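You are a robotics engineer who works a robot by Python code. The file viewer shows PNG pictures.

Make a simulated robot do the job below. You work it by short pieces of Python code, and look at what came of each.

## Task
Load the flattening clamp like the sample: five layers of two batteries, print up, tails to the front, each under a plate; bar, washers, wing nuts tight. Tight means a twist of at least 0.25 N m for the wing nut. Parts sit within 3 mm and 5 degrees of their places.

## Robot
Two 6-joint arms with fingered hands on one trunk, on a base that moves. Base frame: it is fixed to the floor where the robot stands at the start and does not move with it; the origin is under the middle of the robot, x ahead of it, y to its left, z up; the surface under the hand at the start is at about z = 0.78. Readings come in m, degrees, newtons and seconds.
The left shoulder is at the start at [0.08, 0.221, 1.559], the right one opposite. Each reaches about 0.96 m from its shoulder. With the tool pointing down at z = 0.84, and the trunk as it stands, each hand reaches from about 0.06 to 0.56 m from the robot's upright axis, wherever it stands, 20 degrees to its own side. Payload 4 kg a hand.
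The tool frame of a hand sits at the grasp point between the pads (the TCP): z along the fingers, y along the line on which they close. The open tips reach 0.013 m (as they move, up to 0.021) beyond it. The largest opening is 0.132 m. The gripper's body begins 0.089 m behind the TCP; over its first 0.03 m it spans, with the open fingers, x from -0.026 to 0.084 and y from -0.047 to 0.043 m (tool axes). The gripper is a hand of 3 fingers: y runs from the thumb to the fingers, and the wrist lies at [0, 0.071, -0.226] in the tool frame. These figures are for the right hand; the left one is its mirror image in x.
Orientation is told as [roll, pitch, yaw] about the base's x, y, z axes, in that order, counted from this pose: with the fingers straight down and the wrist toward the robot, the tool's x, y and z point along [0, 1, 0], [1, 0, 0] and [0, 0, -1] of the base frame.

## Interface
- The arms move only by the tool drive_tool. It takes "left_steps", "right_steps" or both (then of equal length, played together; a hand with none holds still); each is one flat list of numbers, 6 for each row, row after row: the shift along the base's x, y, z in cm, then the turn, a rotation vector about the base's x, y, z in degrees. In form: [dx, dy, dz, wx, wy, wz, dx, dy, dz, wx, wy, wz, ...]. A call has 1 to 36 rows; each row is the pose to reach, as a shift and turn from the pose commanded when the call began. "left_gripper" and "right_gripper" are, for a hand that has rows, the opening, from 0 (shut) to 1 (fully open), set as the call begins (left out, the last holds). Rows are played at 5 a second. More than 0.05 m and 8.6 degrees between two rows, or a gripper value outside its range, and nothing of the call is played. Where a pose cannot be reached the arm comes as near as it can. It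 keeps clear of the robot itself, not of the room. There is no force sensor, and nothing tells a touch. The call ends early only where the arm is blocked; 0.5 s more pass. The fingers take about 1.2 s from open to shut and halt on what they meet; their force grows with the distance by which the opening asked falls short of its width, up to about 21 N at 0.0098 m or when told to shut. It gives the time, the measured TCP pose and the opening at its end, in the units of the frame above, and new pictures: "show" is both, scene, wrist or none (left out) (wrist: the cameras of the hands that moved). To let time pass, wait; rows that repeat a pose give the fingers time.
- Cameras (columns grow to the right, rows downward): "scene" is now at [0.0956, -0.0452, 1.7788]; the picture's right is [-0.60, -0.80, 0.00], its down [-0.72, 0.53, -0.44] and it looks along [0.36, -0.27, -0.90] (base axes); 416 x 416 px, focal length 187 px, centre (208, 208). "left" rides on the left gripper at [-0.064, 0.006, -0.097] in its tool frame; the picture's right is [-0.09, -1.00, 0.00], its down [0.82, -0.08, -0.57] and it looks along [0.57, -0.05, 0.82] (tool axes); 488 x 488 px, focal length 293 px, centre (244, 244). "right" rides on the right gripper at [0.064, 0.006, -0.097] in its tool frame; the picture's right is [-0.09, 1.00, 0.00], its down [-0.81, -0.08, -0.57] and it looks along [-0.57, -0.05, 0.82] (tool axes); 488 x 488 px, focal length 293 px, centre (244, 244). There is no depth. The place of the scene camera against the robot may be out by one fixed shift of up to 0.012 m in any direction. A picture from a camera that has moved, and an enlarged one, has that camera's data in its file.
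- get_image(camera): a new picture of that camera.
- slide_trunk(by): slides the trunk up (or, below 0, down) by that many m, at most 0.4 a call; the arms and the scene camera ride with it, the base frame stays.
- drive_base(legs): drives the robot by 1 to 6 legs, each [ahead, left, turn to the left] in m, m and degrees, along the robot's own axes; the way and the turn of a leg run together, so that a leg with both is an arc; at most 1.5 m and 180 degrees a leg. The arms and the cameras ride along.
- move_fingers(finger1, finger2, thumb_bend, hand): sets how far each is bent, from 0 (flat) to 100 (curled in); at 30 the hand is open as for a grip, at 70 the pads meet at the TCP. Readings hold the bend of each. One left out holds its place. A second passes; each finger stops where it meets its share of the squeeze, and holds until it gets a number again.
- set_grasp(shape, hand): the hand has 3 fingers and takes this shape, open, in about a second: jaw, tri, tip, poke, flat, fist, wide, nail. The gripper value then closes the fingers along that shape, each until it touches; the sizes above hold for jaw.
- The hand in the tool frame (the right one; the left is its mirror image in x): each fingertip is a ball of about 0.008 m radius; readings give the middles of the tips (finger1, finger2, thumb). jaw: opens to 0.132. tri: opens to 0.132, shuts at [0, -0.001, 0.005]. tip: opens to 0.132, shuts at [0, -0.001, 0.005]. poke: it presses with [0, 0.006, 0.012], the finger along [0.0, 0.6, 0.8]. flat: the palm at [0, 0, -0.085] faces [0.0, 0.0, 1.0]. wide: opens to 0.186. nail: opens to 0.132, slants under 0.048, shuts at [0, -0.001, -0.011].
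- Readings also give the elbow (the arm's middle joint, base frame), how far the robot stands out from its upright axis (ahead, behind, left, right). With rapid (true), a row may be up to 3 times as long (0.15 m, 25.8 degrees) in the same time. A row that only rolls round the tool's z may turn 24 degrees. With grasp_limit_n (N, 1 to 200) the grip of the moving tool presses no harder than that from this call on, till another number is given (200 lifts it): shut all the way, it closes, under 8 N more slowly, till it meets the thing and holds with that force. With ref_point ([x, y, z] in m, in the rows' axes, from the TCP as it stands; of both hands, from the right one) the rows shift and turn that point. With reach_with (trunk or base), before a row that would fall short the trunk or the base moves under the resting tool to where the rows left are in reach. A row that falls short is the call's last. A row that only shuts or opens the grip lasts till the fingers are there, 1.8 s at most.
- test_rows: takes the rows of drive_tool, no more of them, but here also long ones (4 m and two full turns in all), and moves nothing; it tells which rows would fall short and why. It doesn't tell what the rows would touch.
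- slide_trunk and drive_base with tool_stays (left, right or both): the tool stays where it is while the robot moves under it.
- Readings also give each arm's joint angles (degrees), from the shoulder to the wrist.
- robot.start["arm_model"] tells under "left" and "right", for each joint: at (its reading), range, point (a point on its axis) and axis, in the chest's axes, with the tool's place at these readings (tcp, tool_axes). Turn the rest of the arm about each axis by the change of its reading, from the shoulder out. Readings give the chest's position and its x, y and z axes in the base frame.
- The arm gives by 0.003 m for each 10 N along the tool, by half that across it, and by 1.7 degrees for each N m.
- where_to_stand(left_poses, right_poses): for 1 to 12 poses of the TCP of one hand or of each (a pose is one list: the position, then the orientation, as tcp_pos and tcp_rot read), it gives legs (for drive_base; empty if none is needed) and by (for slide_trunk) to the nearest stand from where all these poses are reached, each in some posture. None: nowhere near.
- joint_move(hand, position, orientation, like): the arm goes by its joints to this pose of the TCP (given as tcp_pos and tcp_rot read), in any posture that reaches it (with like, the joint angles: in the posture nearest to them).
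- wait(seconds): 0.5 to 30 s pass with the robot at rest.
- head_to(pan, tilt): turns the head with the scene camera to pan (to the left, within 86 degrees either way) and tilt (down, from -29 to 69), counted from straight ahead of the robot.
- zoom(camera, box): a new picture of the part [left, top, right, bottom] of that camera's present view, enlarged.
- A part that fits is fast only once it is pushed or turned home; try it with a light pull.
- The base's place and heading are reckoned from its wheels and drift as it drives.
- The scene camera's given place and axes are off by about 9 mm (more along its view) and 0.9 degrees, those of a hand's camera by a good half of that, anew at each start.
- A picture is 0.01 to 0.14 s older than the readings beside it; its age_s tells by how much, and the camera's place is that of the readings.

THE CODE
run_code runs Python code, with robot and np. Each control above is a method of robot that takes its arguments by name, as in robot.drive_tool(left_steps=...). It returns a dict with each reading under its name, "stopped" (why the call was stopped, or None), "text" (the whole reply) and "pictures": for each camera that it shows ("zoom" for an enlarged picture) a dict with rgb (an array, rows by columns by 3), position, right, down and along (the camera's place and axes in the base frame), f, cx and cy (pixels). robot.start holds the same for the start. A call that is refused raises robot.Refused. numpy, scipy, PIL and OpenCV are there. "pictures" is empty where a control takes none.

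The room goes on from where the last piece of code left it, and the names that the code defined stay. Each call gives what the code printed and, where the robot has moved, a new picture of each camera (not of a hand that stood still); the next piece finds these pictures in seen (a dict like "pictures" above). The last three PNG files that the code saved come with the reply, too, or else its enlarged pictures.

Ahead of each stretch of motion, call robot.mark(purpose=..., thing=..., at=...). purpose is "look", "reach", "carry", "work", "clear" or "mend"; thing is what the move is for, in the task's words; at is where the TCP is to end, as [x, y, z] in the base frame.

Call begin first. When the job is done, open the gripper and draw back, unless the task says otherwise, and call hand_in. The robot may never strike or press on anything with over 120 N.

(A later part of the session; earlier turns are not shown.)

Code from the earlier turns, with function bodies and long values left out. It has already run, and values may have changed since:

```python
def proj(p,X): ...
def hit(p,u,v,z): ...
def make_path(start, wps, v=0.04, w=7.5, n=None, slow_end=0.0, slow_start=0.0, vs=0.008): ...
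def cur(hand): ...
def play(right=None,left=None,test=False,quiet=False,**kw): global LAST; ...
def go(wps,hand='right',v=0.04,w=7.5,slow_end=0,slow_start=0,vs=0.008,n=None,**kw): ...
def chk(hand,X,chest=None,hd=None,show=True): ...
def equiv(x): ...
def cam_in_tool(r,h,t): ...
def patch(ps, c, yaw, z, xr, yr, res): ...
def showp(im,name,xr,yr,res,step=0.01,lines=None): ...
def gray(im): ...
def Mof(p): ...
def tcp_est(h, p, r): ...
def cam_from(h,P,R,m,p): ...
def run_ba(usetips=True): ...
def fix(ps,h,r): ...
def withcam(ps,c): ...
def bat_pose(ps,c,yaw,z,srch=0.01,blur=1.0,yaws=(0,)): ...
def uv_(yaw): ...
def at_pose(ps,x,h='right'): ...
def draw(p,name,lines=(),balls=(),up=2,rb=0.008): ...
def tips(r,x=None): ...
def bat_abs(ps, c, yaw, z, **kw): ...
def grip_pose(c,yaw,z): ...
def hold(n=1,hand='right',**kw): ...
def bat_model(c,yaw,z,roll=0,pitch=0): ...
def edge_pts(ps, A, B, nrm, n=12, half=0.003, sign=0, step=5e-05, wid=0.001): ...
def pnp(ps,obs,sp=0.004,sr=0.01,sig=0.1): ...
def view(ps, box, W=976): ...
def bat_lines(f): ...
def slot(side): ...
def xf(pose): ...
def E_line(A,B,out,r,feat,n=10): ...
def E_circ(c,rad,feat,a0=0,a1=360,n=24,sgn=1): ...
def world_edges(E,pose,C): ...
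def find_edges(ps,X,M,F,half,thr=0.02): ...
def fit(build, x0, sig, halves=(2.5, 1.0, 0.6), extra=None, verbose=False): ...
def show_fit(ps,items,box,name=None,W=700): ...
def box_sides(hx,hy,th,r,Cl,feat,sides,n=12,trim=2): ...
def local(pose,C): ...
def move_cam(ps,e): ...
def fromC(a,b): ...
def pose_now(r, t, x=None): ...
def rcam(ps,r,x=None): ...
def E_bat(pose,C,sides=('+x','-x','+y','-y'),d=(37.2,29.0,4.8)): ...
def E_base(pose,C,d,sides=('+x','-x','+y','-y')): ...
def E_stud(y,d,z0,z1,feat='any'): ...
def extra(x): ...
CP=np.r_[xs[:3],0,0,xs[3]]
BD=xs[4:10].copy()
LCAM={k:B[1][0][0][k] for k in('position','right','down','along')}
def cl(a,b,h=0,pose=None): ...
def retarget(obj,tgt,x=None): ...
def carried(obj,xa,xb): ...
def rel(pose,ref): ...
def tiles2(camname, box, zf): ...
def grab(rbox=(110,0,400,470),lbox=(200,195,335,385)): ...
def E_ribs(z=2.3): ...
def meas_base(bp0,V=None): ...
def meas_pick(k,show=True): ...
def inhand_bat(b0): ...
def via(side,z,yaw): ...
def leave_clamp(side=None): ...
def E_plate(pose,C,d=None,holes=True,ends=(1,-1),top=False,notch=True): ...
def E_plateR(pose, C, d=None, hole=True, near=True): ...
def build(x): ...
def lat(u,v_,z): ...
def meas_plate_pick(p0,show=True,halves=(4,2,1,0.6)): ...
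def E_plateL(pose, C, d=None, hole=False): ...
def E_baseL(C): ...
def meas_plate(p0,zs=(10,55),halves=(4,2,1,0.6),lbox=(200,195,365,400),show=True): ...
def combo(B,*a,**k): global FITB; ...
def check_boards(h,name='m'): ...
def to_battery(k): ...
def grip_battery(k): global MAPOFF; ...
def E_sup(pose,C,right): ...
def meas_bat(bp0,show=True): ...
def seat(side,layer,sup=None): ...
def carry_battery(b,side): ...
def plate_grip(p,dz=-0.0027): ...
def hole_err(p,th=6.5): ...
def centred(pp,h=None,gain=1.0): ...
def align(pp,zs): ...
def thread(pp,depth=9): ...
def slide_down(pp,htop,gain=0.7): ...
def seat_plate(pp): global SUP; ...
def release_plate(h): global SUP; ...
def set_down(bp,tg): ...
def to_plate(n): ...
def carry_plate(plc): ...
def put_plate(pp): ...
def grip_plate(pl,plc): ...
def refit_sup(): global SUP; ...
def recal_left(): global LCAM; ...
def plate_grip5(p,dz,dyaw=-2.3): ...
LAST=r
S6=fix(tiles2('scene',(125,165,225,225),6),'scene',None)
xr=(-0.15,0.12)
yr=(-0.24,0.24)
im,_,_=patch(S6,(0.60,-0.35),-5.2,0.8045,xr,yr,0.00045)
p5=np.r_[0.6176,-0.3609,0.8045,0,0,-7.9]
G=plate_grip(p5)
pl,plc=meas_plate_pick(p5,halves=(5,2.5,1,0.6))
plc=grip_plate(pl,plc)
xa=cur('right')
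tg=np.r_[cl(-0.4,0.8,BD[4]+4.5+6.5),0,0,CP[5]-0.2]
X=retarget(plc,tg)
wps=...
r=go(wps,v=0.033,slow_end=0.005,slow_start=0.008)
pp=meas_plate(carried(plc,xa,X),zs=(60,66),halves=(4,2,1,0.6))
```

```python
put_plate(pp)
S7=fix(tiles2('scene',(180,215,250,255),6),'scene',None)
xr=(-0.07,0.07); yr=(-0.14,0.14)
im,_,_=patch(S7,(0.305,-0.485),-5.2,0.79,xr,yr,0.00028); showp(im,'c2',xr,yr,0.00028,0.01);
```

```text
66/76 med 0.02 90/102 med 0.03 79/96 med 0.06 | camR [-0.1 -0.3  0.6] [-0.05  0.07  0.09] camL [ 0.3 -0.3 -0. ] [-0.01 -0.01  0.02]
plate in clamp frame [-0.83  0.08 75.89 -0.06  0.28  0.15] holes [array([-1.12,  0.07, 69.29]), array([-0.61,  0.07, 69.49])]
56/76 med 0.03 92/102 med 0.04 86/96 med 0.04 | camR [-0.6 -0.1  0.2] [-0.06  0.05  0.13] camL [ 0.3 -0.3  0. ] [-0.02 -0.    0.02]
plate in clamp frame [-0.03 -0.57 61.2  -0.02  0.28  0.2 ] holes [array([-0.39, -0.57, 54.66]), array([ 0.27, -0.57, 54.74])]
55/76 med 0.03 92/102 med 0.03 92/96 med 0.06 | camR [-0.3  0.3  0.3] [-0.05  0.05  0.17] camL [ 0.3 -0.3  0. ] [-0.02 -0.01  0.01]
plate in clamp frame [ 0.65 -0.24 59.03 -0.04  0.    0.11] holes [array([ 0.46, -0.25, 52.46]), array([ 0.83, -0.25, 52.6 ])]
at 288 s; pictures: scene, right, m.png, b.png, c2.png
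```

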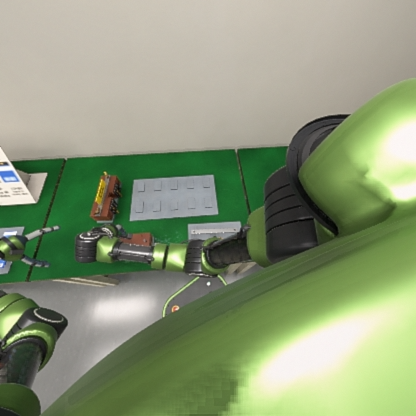

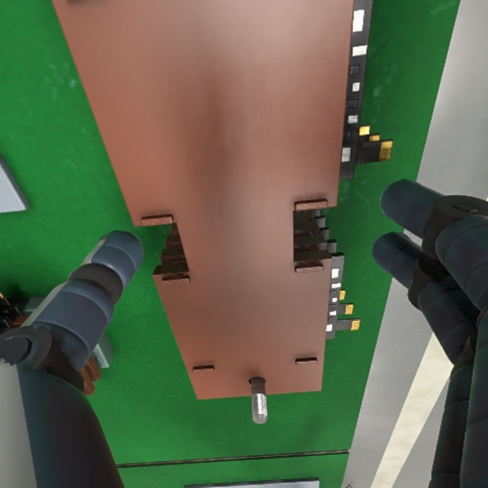

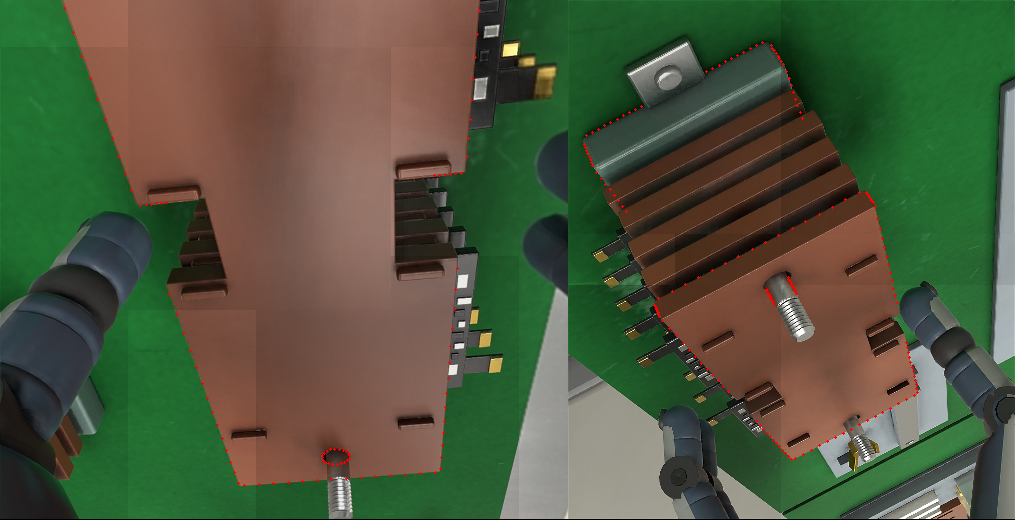

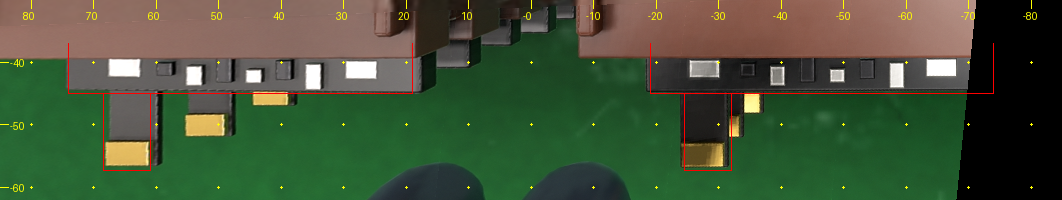

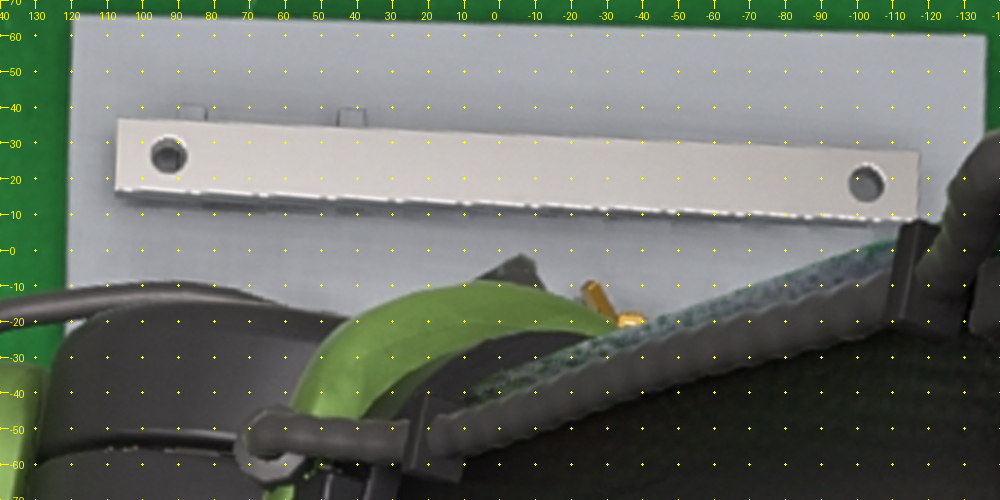

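```python
HB=np.array([0.3265,-0.4915,0.855,0,0,172.6]); x=cur('right')
robot.mark(purpose='reach',thing='bar',at=[0.3265,-0.4915,0.80])
X=make_path(x,[x+[0,0,0.02,0,0,0],[0.335,-0.14,0.91,0,0,174],[0.335,-0.42,0.885,0,0,172.6],HB],v=0.045,slow_start=0.006,slow_end=0.002); chk('right',X)
r=play(X,test=True); assert 'every row' in r['text']
play(X)
Rv,xt=rcam(tiles2('right',(130,0,420,400),4),LAST); Rv=move_cam(Rv,np.zeros(6)); RB1=Rv
xr=(-0.075,0.04); yr=(-0.10,0.135)
im,_,_=patch(Rv,HB[:2],-5.2,0.789,xr,yr,0.00022); showp(im,'c2',xr,yr,0.00022,0.01);
```

```text
right [25, 24, 23, 21, 21, 21, 22, 24, 26, 23, 20, 18, 18, 19, 19, 19] last q [   3  -33    0  128  -22  -61 -145]
every row is in reach
right fingertips at the last pose, as now bent (base frame): [[0.27, -0.497, 0.849], [0.273, -0.473, 0.85], [0.382, -0.499, 0.851]]
right t 291.9 pos [ 0.3261 -0.4912  0.8555] rot [0.4, -0.2, 172.6] err mm [-0.4  0.3  0.5] deg [-0.37  0.25  0.  ] w 0.0942 q [1.7, -33.5, 0.0, 128.4, -22.3, -61.3, -144.3] chest z 1.4239 stopped None
at 292 s; pictures: scene, right, c2.png
```

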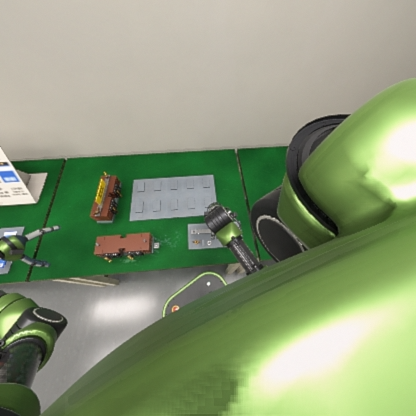

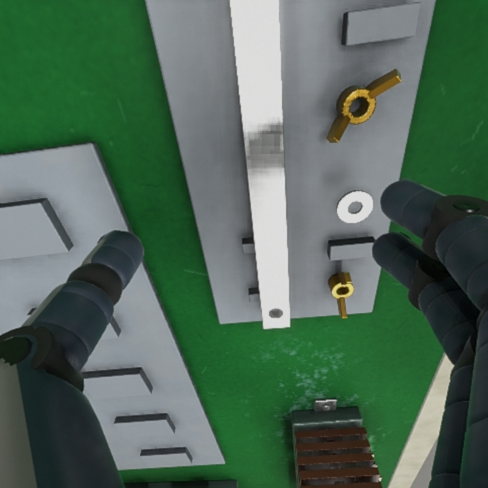

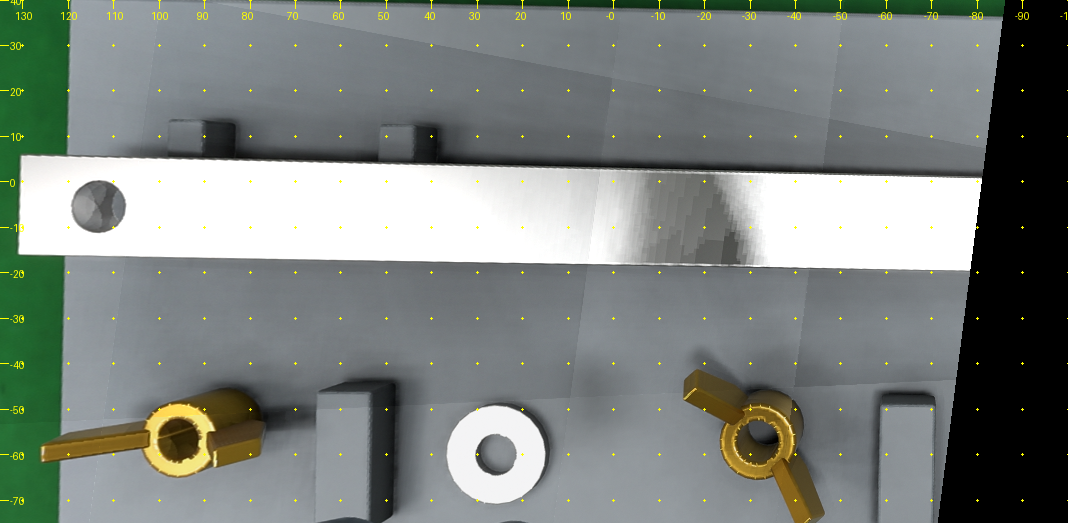

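```python
print(cur('right'),cur('left'))
print({k:v for k,v in LAST.items() if k not in ('pictures','text')})
r=robot.get_image(camera='right')
from PIL import Image
Image.fromarray(r['pictures']['right']['rgb']).resize((976,976),Image.LANCZOS).save('r.png')
s=robot.get_image(camera='scene')
Image.fromarray(s['pictures']['scene']['rgb']).resize((832,832),Image.LANCZOS).save('s.png')
l=robot.get_image(camera='left')
Image.fromarray(l['pictures']['left']['rgb']).resize((976,976),Image.LANCZOS).save('l.png')
```

```text
[  0.3265  -0.4915   0.855    0.       0.     172.6   ] [  0.34006004   0.17618175   0.90239095  14.34277765  23.98463609 151.09460944]
{'stopped': None, 't': 291.9, 'left_tcp_pos': [0.3405, 0.1759, 0.9019], 'left_tcp_rot': [14.4, 24.1, 151.0], 'left_grip_width': 0.132, 'left_shape': 'jaw', 'left_bend': [30.0, 30.0, 30.0], 'left_fingertips': [[-0.0116, 0.0744, 0.0049], [0.0119, 0.0746, 0.0051], [0.0002, -0.0746, 0.0034]], 'left_joint angles': [29.3, 27.9, 0.0, 62.4, 65.4, -95.3, 102.2], 'left_elbow': [0.0348, 0.0175, 1.107], 'right_tcp_pos': [0.3261, -0.4912, 0.8555], 'right_tcp_rot': [0.4, -0.2, 172.6], 'right_grip_width': 0.0942, 'right_shape': 'jaw', 'right_bend': [41.0, 41.0, 42.0], 'right_fingertips': [[0.0122, 0.0547, 0.0053], [-0.0123, 0.0561, 0.0057], [-0.0003, -0.0561, 0.004]], 'right_joint angles': [1.7, -33.5, 0.0, 128.4, -22.3, -61.3, -144.3], 'right_elbow': [-0.0578, -0.6183, 1.0888], "right joints allow a turn about the tool's z of": [80.0, -10.0], 'trunk travel left (down, up)': [-0.676, 0.164], 'robot x, y, heading': [-0.0661, -0.3844, 25.2], 'stands out': [0.68, 0.29, 0.554, 0.341], 'chest position': [-0.0652, -0.3817, 1.4239], 'chest axes': [[0.9044, 0.4266, -0.0015], [-0.4266, 0.9044, -0.0006], [0.0011, 0.0012, 1.0]], 'head pan, tilt': [-36.6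, 63.5]}
at 292 s; pictures: r.png, s.png, l.png
```

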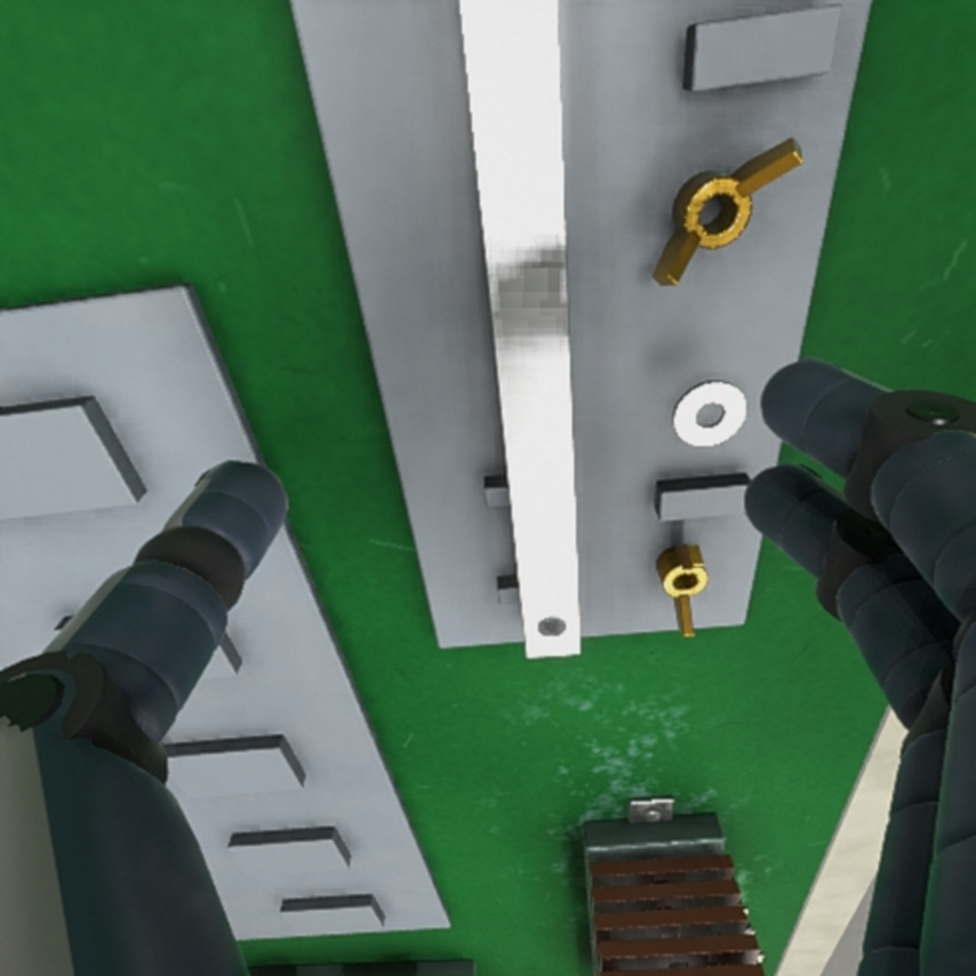

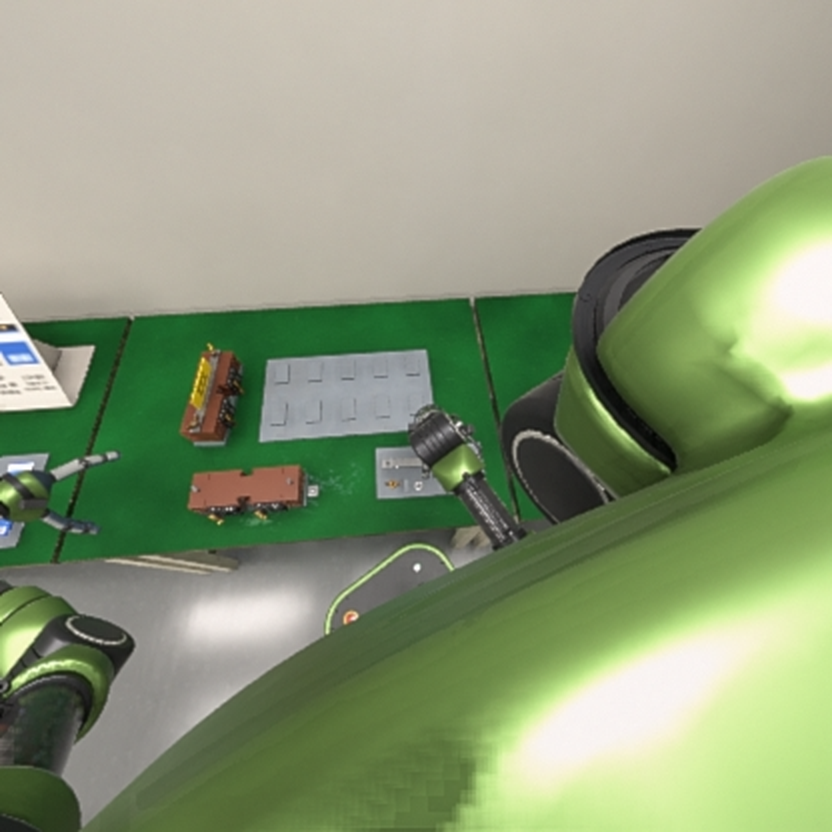

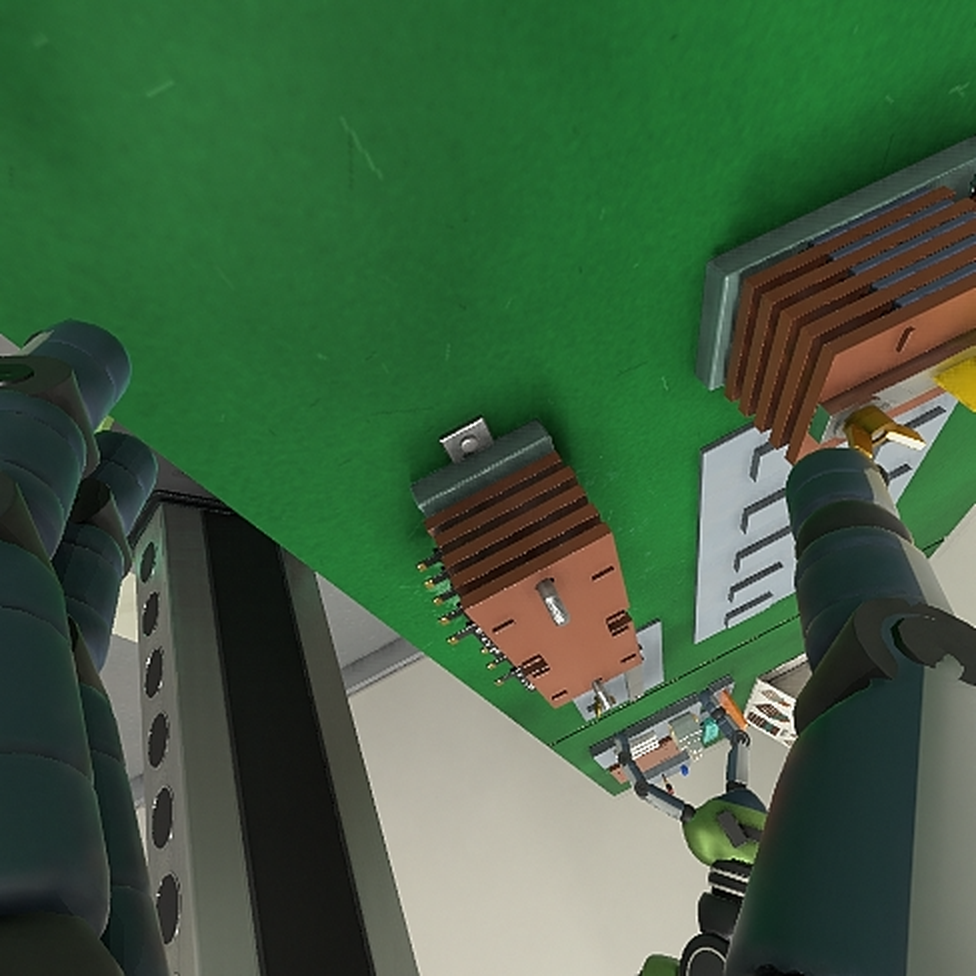

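```python
z=robot.zoom(camera='left',box=[275,300,345,370])
Image.fromarray(z['pictures']['zoom']['rgb']).resize((976,976),Image.LANCZOS).rotate(180).save('a.png')
z=robot.zoom(camera='scene',box=[183,205,253,275])
Image.fromarray(z['pictures']['zoom']['rgb']).resize((976,976),Image.LANCZOS).save('b.png')
z=robot.zoom(camera='right',box=[230,170,400,340])
Image.fromarray(z['pictures']['zoom']['rgb']).resize((976,976),Image.LANCZOS).save('c.png')
```

```text
at 292 s; pictures: a.png, b.png, c.png
```

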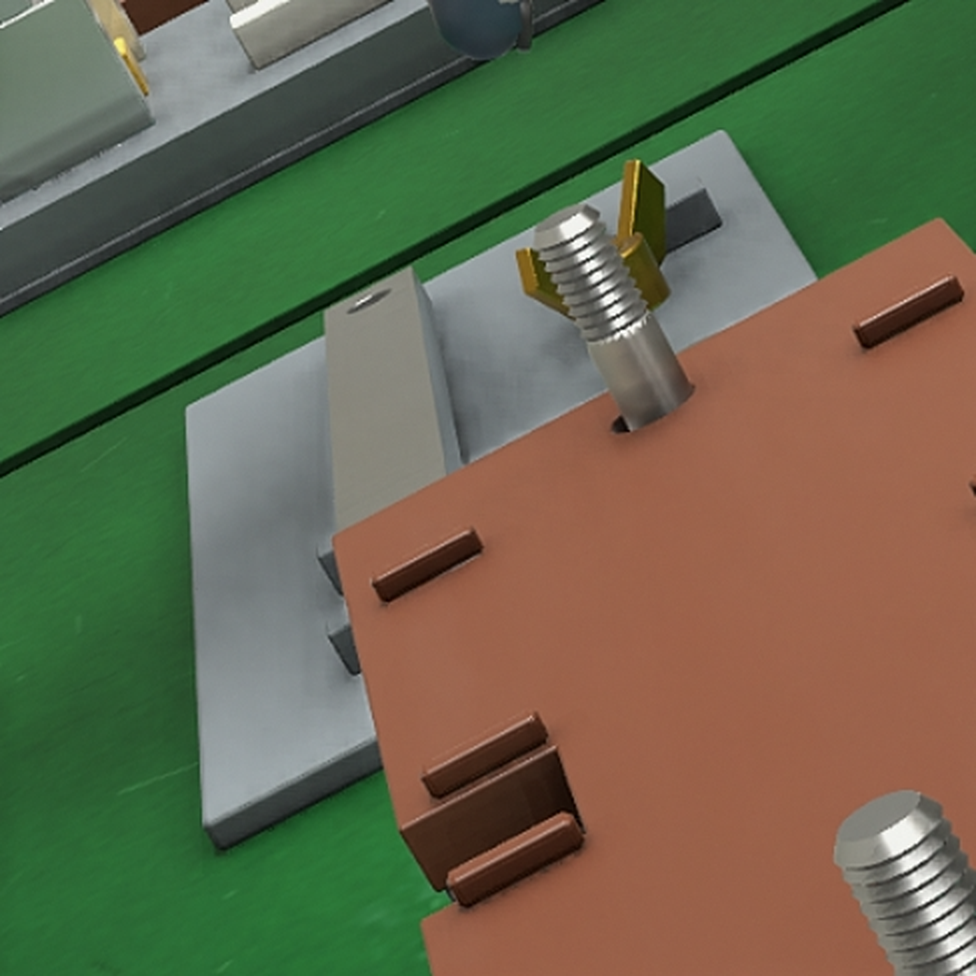

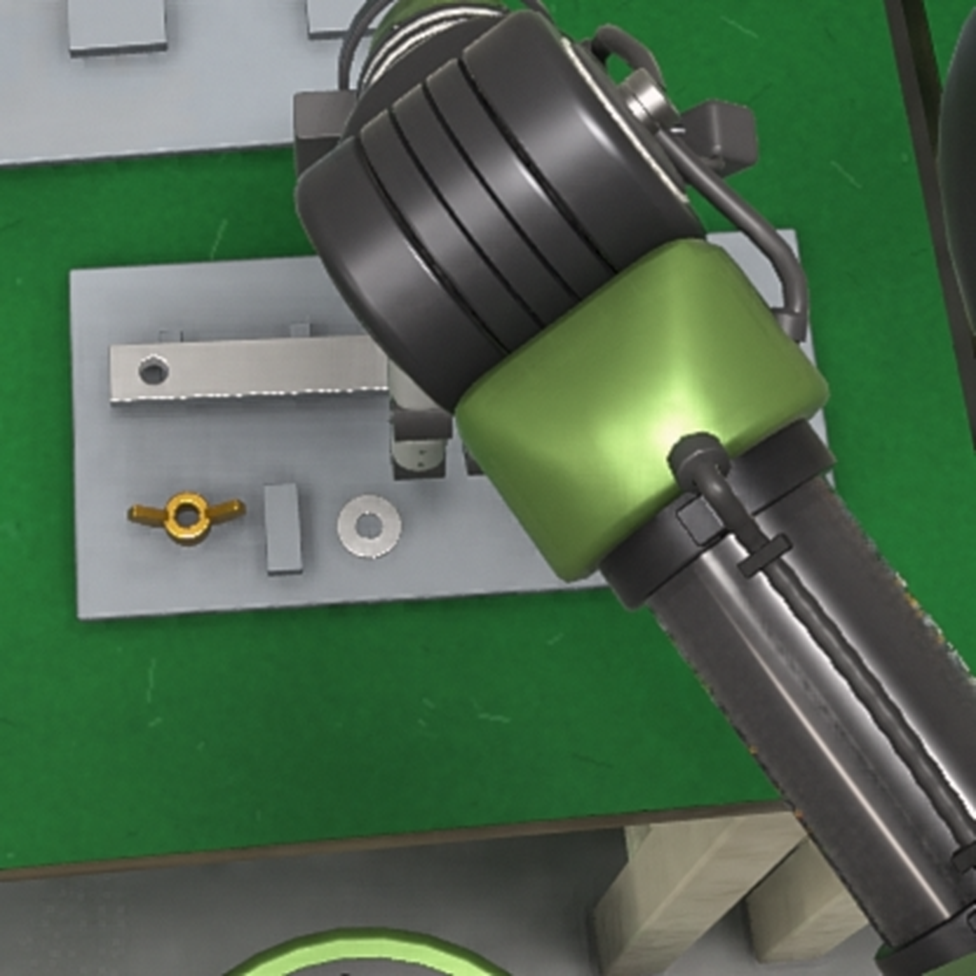

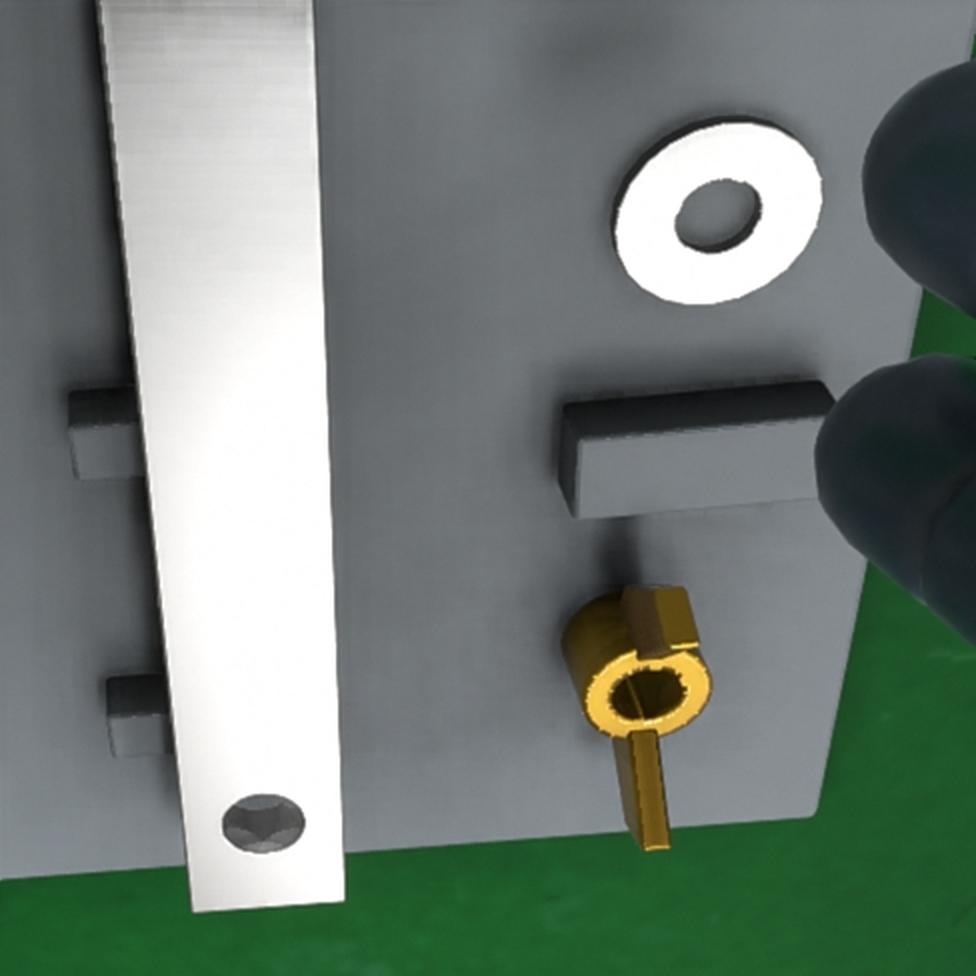

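```python
Rv,xt=rcam(tiles2('right',(110,0,440,345),3),LAST)
Lv=withcam(tiles2('left',(275,300,345,370),6),LCAM)
print(xt)
def A2uv(u,v,box,rot=False):
    if rot: u,v=976-u,976-v
    return box[0]+u/976*(box[2]-box[0]), box[1]+v/976*(box[3]-box[1])
lb=[275,300,345,370]; rb=[230,170,400,340]
for z in (0.789,0.795,0.797,0.80,0.805,0.81,0.815):
    a=hit(Lv[0],*A2uv(367,300,lb,True),z); b=hit(Rv[0],*A2uv(263,823,rb),z)
    w=np.linalg.norm(hit(Rv[0],*A2uv(193,911,rb),z)-hit(Rv[0],*A2uv(344,901,rb),z))
    wl=np.linalg.norm(hit(Lv[0],*A2uv(324,310,lb,True),z)-hit(Lv[0],*A2uv(412,268,lb,True),z))
    print(z,a.round(4),b.round(4),round(w*1000,1),round(wl*1000,1))
Image.fromarray(view(Rv,(110,0,440,345))['rgb']).save('a.png')
```

```text
[  0.32628889  -0.49146315   0.85521581   0.37886394  -0.1740863  172.5944923 ]
0.789 [ 0.3083 -0.6347  0.789 ] [ 0.3313 -0.3784  0.789 ] 21.7 20.6
0.795 [ 0.3095 -0.6054  0.795 ] [ 0.3309 -0.3851  0.795 ] 20.9 19.9
0.797 [ 0.31   -0.5956  0.797 ] [ 0.3307 -0.3873  0.797 ] 20.6 19.7
0.8 [ 0.3106 -0.581   0.8   ] [ 0.3305 -0.3906  0.8   ] 20.2 19.4
0.805 [ 0.3116 -0.5566  0.805 ] [ 0.3301 -0.3962  0.805 ] 19.6 18.8
0.81 [ 0.3127 -0.5322  0.81  ] [ 0.3296 -0.4018  0.81  ] 18.9 18.3
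0.815 [ 0.3137 -0.5078  0.815 ] [ 0.3292 -0.4073  0.815 ] 18.2 17.7
at 292 s; pictures: a.png
```

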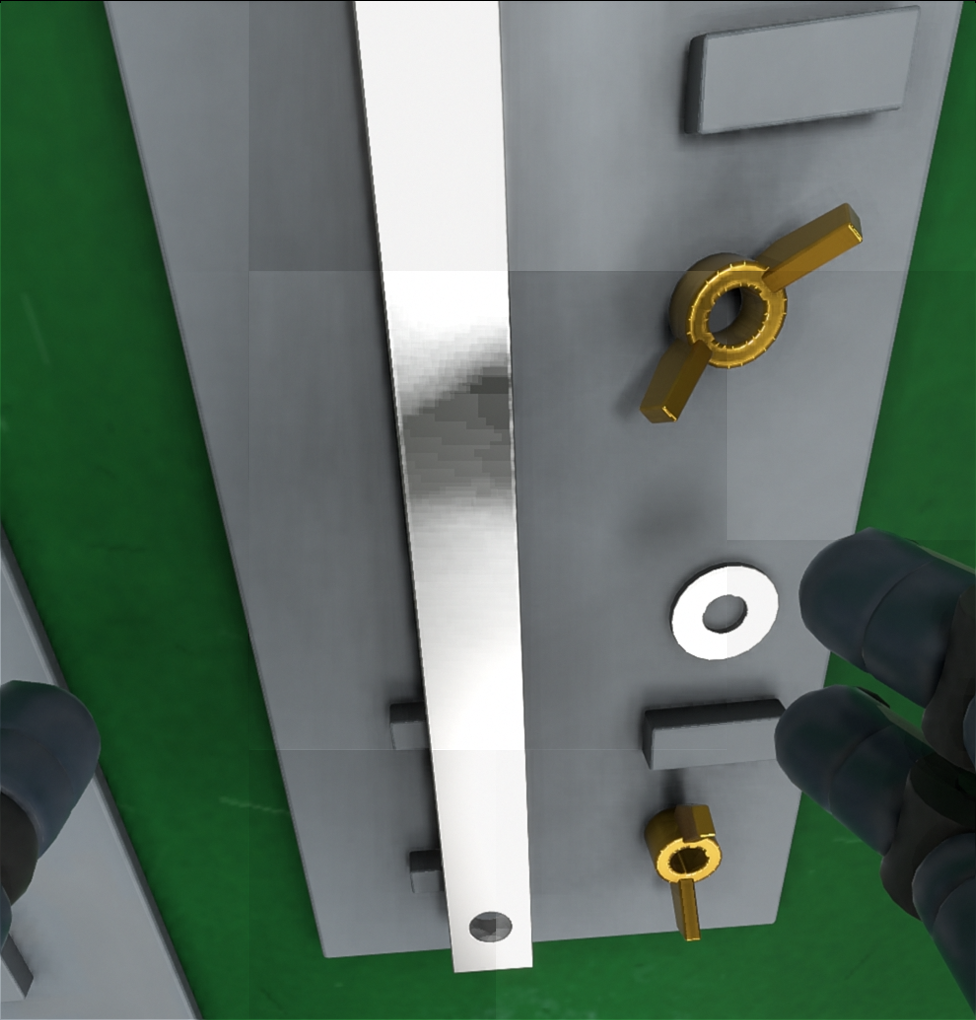

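```python
BARD=np.array([10.0,110.5,10.0,4.8])  # half width, half length, thickness, hole radius
def E_barR(d,y0=-55,feat='bright'):
    hw,hl,th,hr=d
    return [E_line([hw,y0,0],[hw,hl-3,0],[1,0,0],0,feat,24),E_line([-hw,y0,0],[-hw,hl-3,0],[-1,0,0],0,feat,24),E_line([-hw+2,hl,0],[hw-2,hl,0],[0,1,0],0,feat,8),E_circ([0,96.55,0],hr,feat,n=20,sgn=-1)]
def E_barLfar(d):
    hw,hl,th,hr=d
    return [E_line([hw,-hl+5,0],[hw,30,0],[1,0,0],0,'any',16),E_line([-hw,-hl+5,0],[-hw,30,0],[-1,0,0],0,'any',16),E_circ([0,-96.55,0],hr,'any',a0=-30,a1=30,n=4,sgn=-1),E_circ([0,-96.55,0],hr,'any',a0=150,a1=210,n=4,sgn=-1)]
def build(x):
    d=np.array([x[6],x[7],10,x[8]])
    return [(Rv,E_barR(d),x[:6])]
x0=[0.3205,-0.4865,0.7997,0,0,-6.0,10,110.5,4.8]
xb,q=fit(build,x0,[.003,.005,.003,3,0.5,2,0.01,3,.5],verbose=True)
print(xb.round(4))
BAR=xb[:6].copy()
Rm,tm=xf(BAR)
for s in (1,-1):
    P=tm+Rm@np.array([0,s*0.09655,0]); print(P.round(4))
im1=show_fit(Rv,[(E_barR([xb[6],xb[7],10,xb[8]]),BAR)],(200,0,340,345),W=400)
im2=show_fit(Lv,[(E_barLfar([xb[6],xb[7],10,xb[8]]),BAR)],(300,325,330,355),W=600).rotate(180)
I=Image.new('RGB',(1000,990)); I.paste(im1,(0,0)); I.paste(im2,(400,0)); I.save('a.png')
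```

```text
76/76 med 0.03 sd [0.0001 0.0005 0.0004 0.3277 0.3691 0.0327 0.01   0.1597 0.0451]
[  0.3194  -0.4883   0.7964   3.2004   0.0585  -6.4828   9.9995 111.543    5.2382]
[ 0.3303 -0.3925  0.8018]
[ 0.3085 -0.584   0.791 ]
at 292 s; pictures: a.png
```

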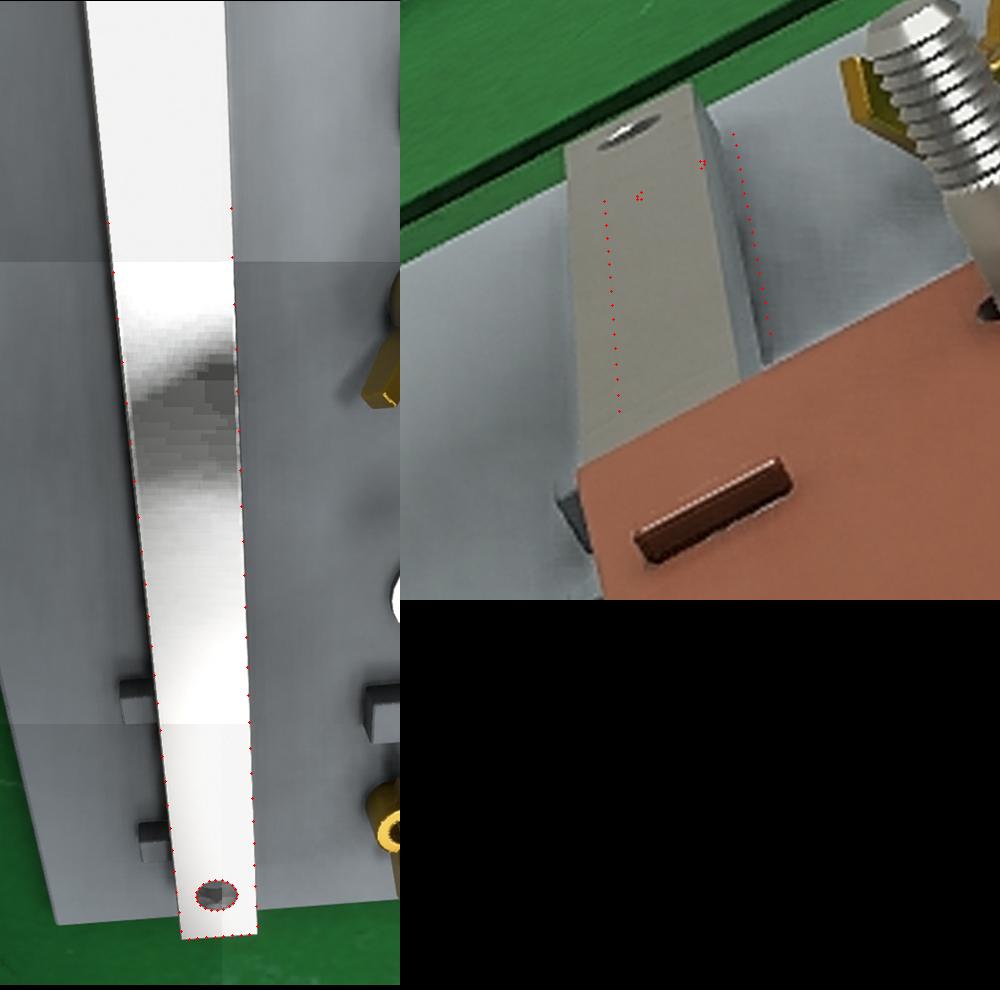

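```python
def resid(x):
    Rm,tm=xf(x[:6]); hw,hl=x[6],x[7]; out=[]
    W=lambda a,b,h=0: tm+Rm@np.array([a,b,h])/1000
    lb2=(300,325,330,355)
    def l2(u,v): return np.array([lb2[0]+(600-(u-400))/600*30, lb2[1]+(600-v)/600*30])
    out+=list((proj(Lv[0],W(0,-96.55))-l2(629,131))/0.15)
    out+=list((proj(Lv[0],W(hw,-hl))-l2(564,146))/0.15)
    out+=list((proj(Lv[0],W(-hw,-hl))-l2(692,83))/0.15)
    return out
def build(x):
    d=np.array([x[6],x[7],10,x[8]])
    return [(Rv,E_barR(d),x[:6])]
C0=Rv[0]['position']; k=0.955
x0=np.r_[C0+(BAR[:3]-C0)*k,BAR[3:],10*k,111.5,5.0]
x0[1]+=-0.004
xb,q=fit(build,x0,[.003,.005,.005,3,0.5,2,1,3,.5],verbose=True,extra=lambda x:np.array(resid(x))*0.5)
print(xb.round(4),np.round(resid(xb),1))
BAR=xb[:6].copy()
Rm,tm=xf(BAR)
for s in (1,-1):
    P=tm+Rm@np.array([0,s*0.09655,0]); print(P.round(4))
im1=show_fit(Rv,[(E_barR([xb[6],xb[7],10,xb[8]]),BAR)],(200,0,340,345),W=400)
im2=show_fit(Lv,[(E_barLfar([xb[6],xb[7],10,xb[8]])+[E_line([-xb[6],-xb[7],-8],[-xb[6],0,-8],[-1,0,0],0,'any',12)],BAR)],(300,325,330,355),W=600).rotate(180)
I=Image.new('RGB',(1000,990)); I.paste(im1,(0,0)); I.paste(im2,(400,0)); I.save('a.png')
```

```text
76/76 med 0.03 sd [0.0001 0.0011 0.0005 0.323  0.3733 0.0325 0.0499 0.2067 0.0578]
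[  0.319   -0.495    0.8027   3.0531   0.1034  -6.4646   9.5858 110.9656   5.0326] [-4.1  1.7 -4.6  2.1 -2.9  2.4]
[ 0.3298 -0.3992  0.8079]
[ 0.3081 -0.5908  0.7976]
at 292 s; pictures: a.png
```

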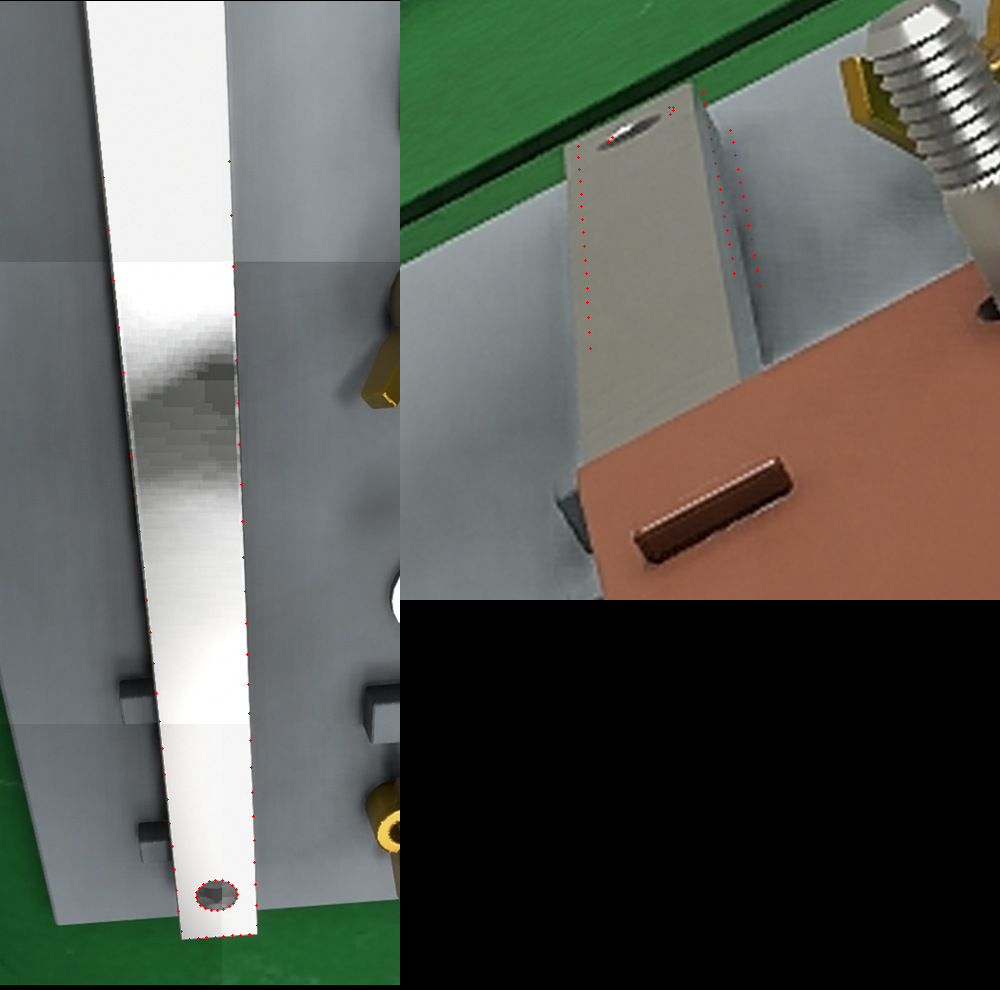

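```python
BARD=np.array([9.6,111.0,8.0,5.0])
zs=robot.zoom(camera='left',box=[395,170,477,252])['pictures']['zoom']
Image.fromarray(zs['rgb']).resize((976,976),Image.LANCZOS).rotate(180).save('a.png')
zn=robot.zoom(camera='right',box=[321,62,403,144])['pictures']['zoom']
Image.fromarray(zn['rgb']).resize((976,976),Image.LANCZOS).save('b.png')
zm=robot.zoom(camera='right',box=[301,250,383,332])['pictures']['zoom']
Image.fromarray(zm['rgb']).resize((976,976),Image.LANCZOS).save('c.png')
ZS=withcam([zs],LCAM)[0]; ZN,ZM=at_pose([zn,zm],xt)
print(ZS['f'],ZS['cx'],ZS['cy'],ZS['rgb'].shape, ZN['position'], LCAM['position'])
```

```text
1745.0 -898.6 440.4 (488, 488, 3) [ 0.31835509 -0.55692014  0.9493686 ] [0.3469913  0.26207972 0.97276912]
at 292 s; pictures: a.png, b.png, c.png
```

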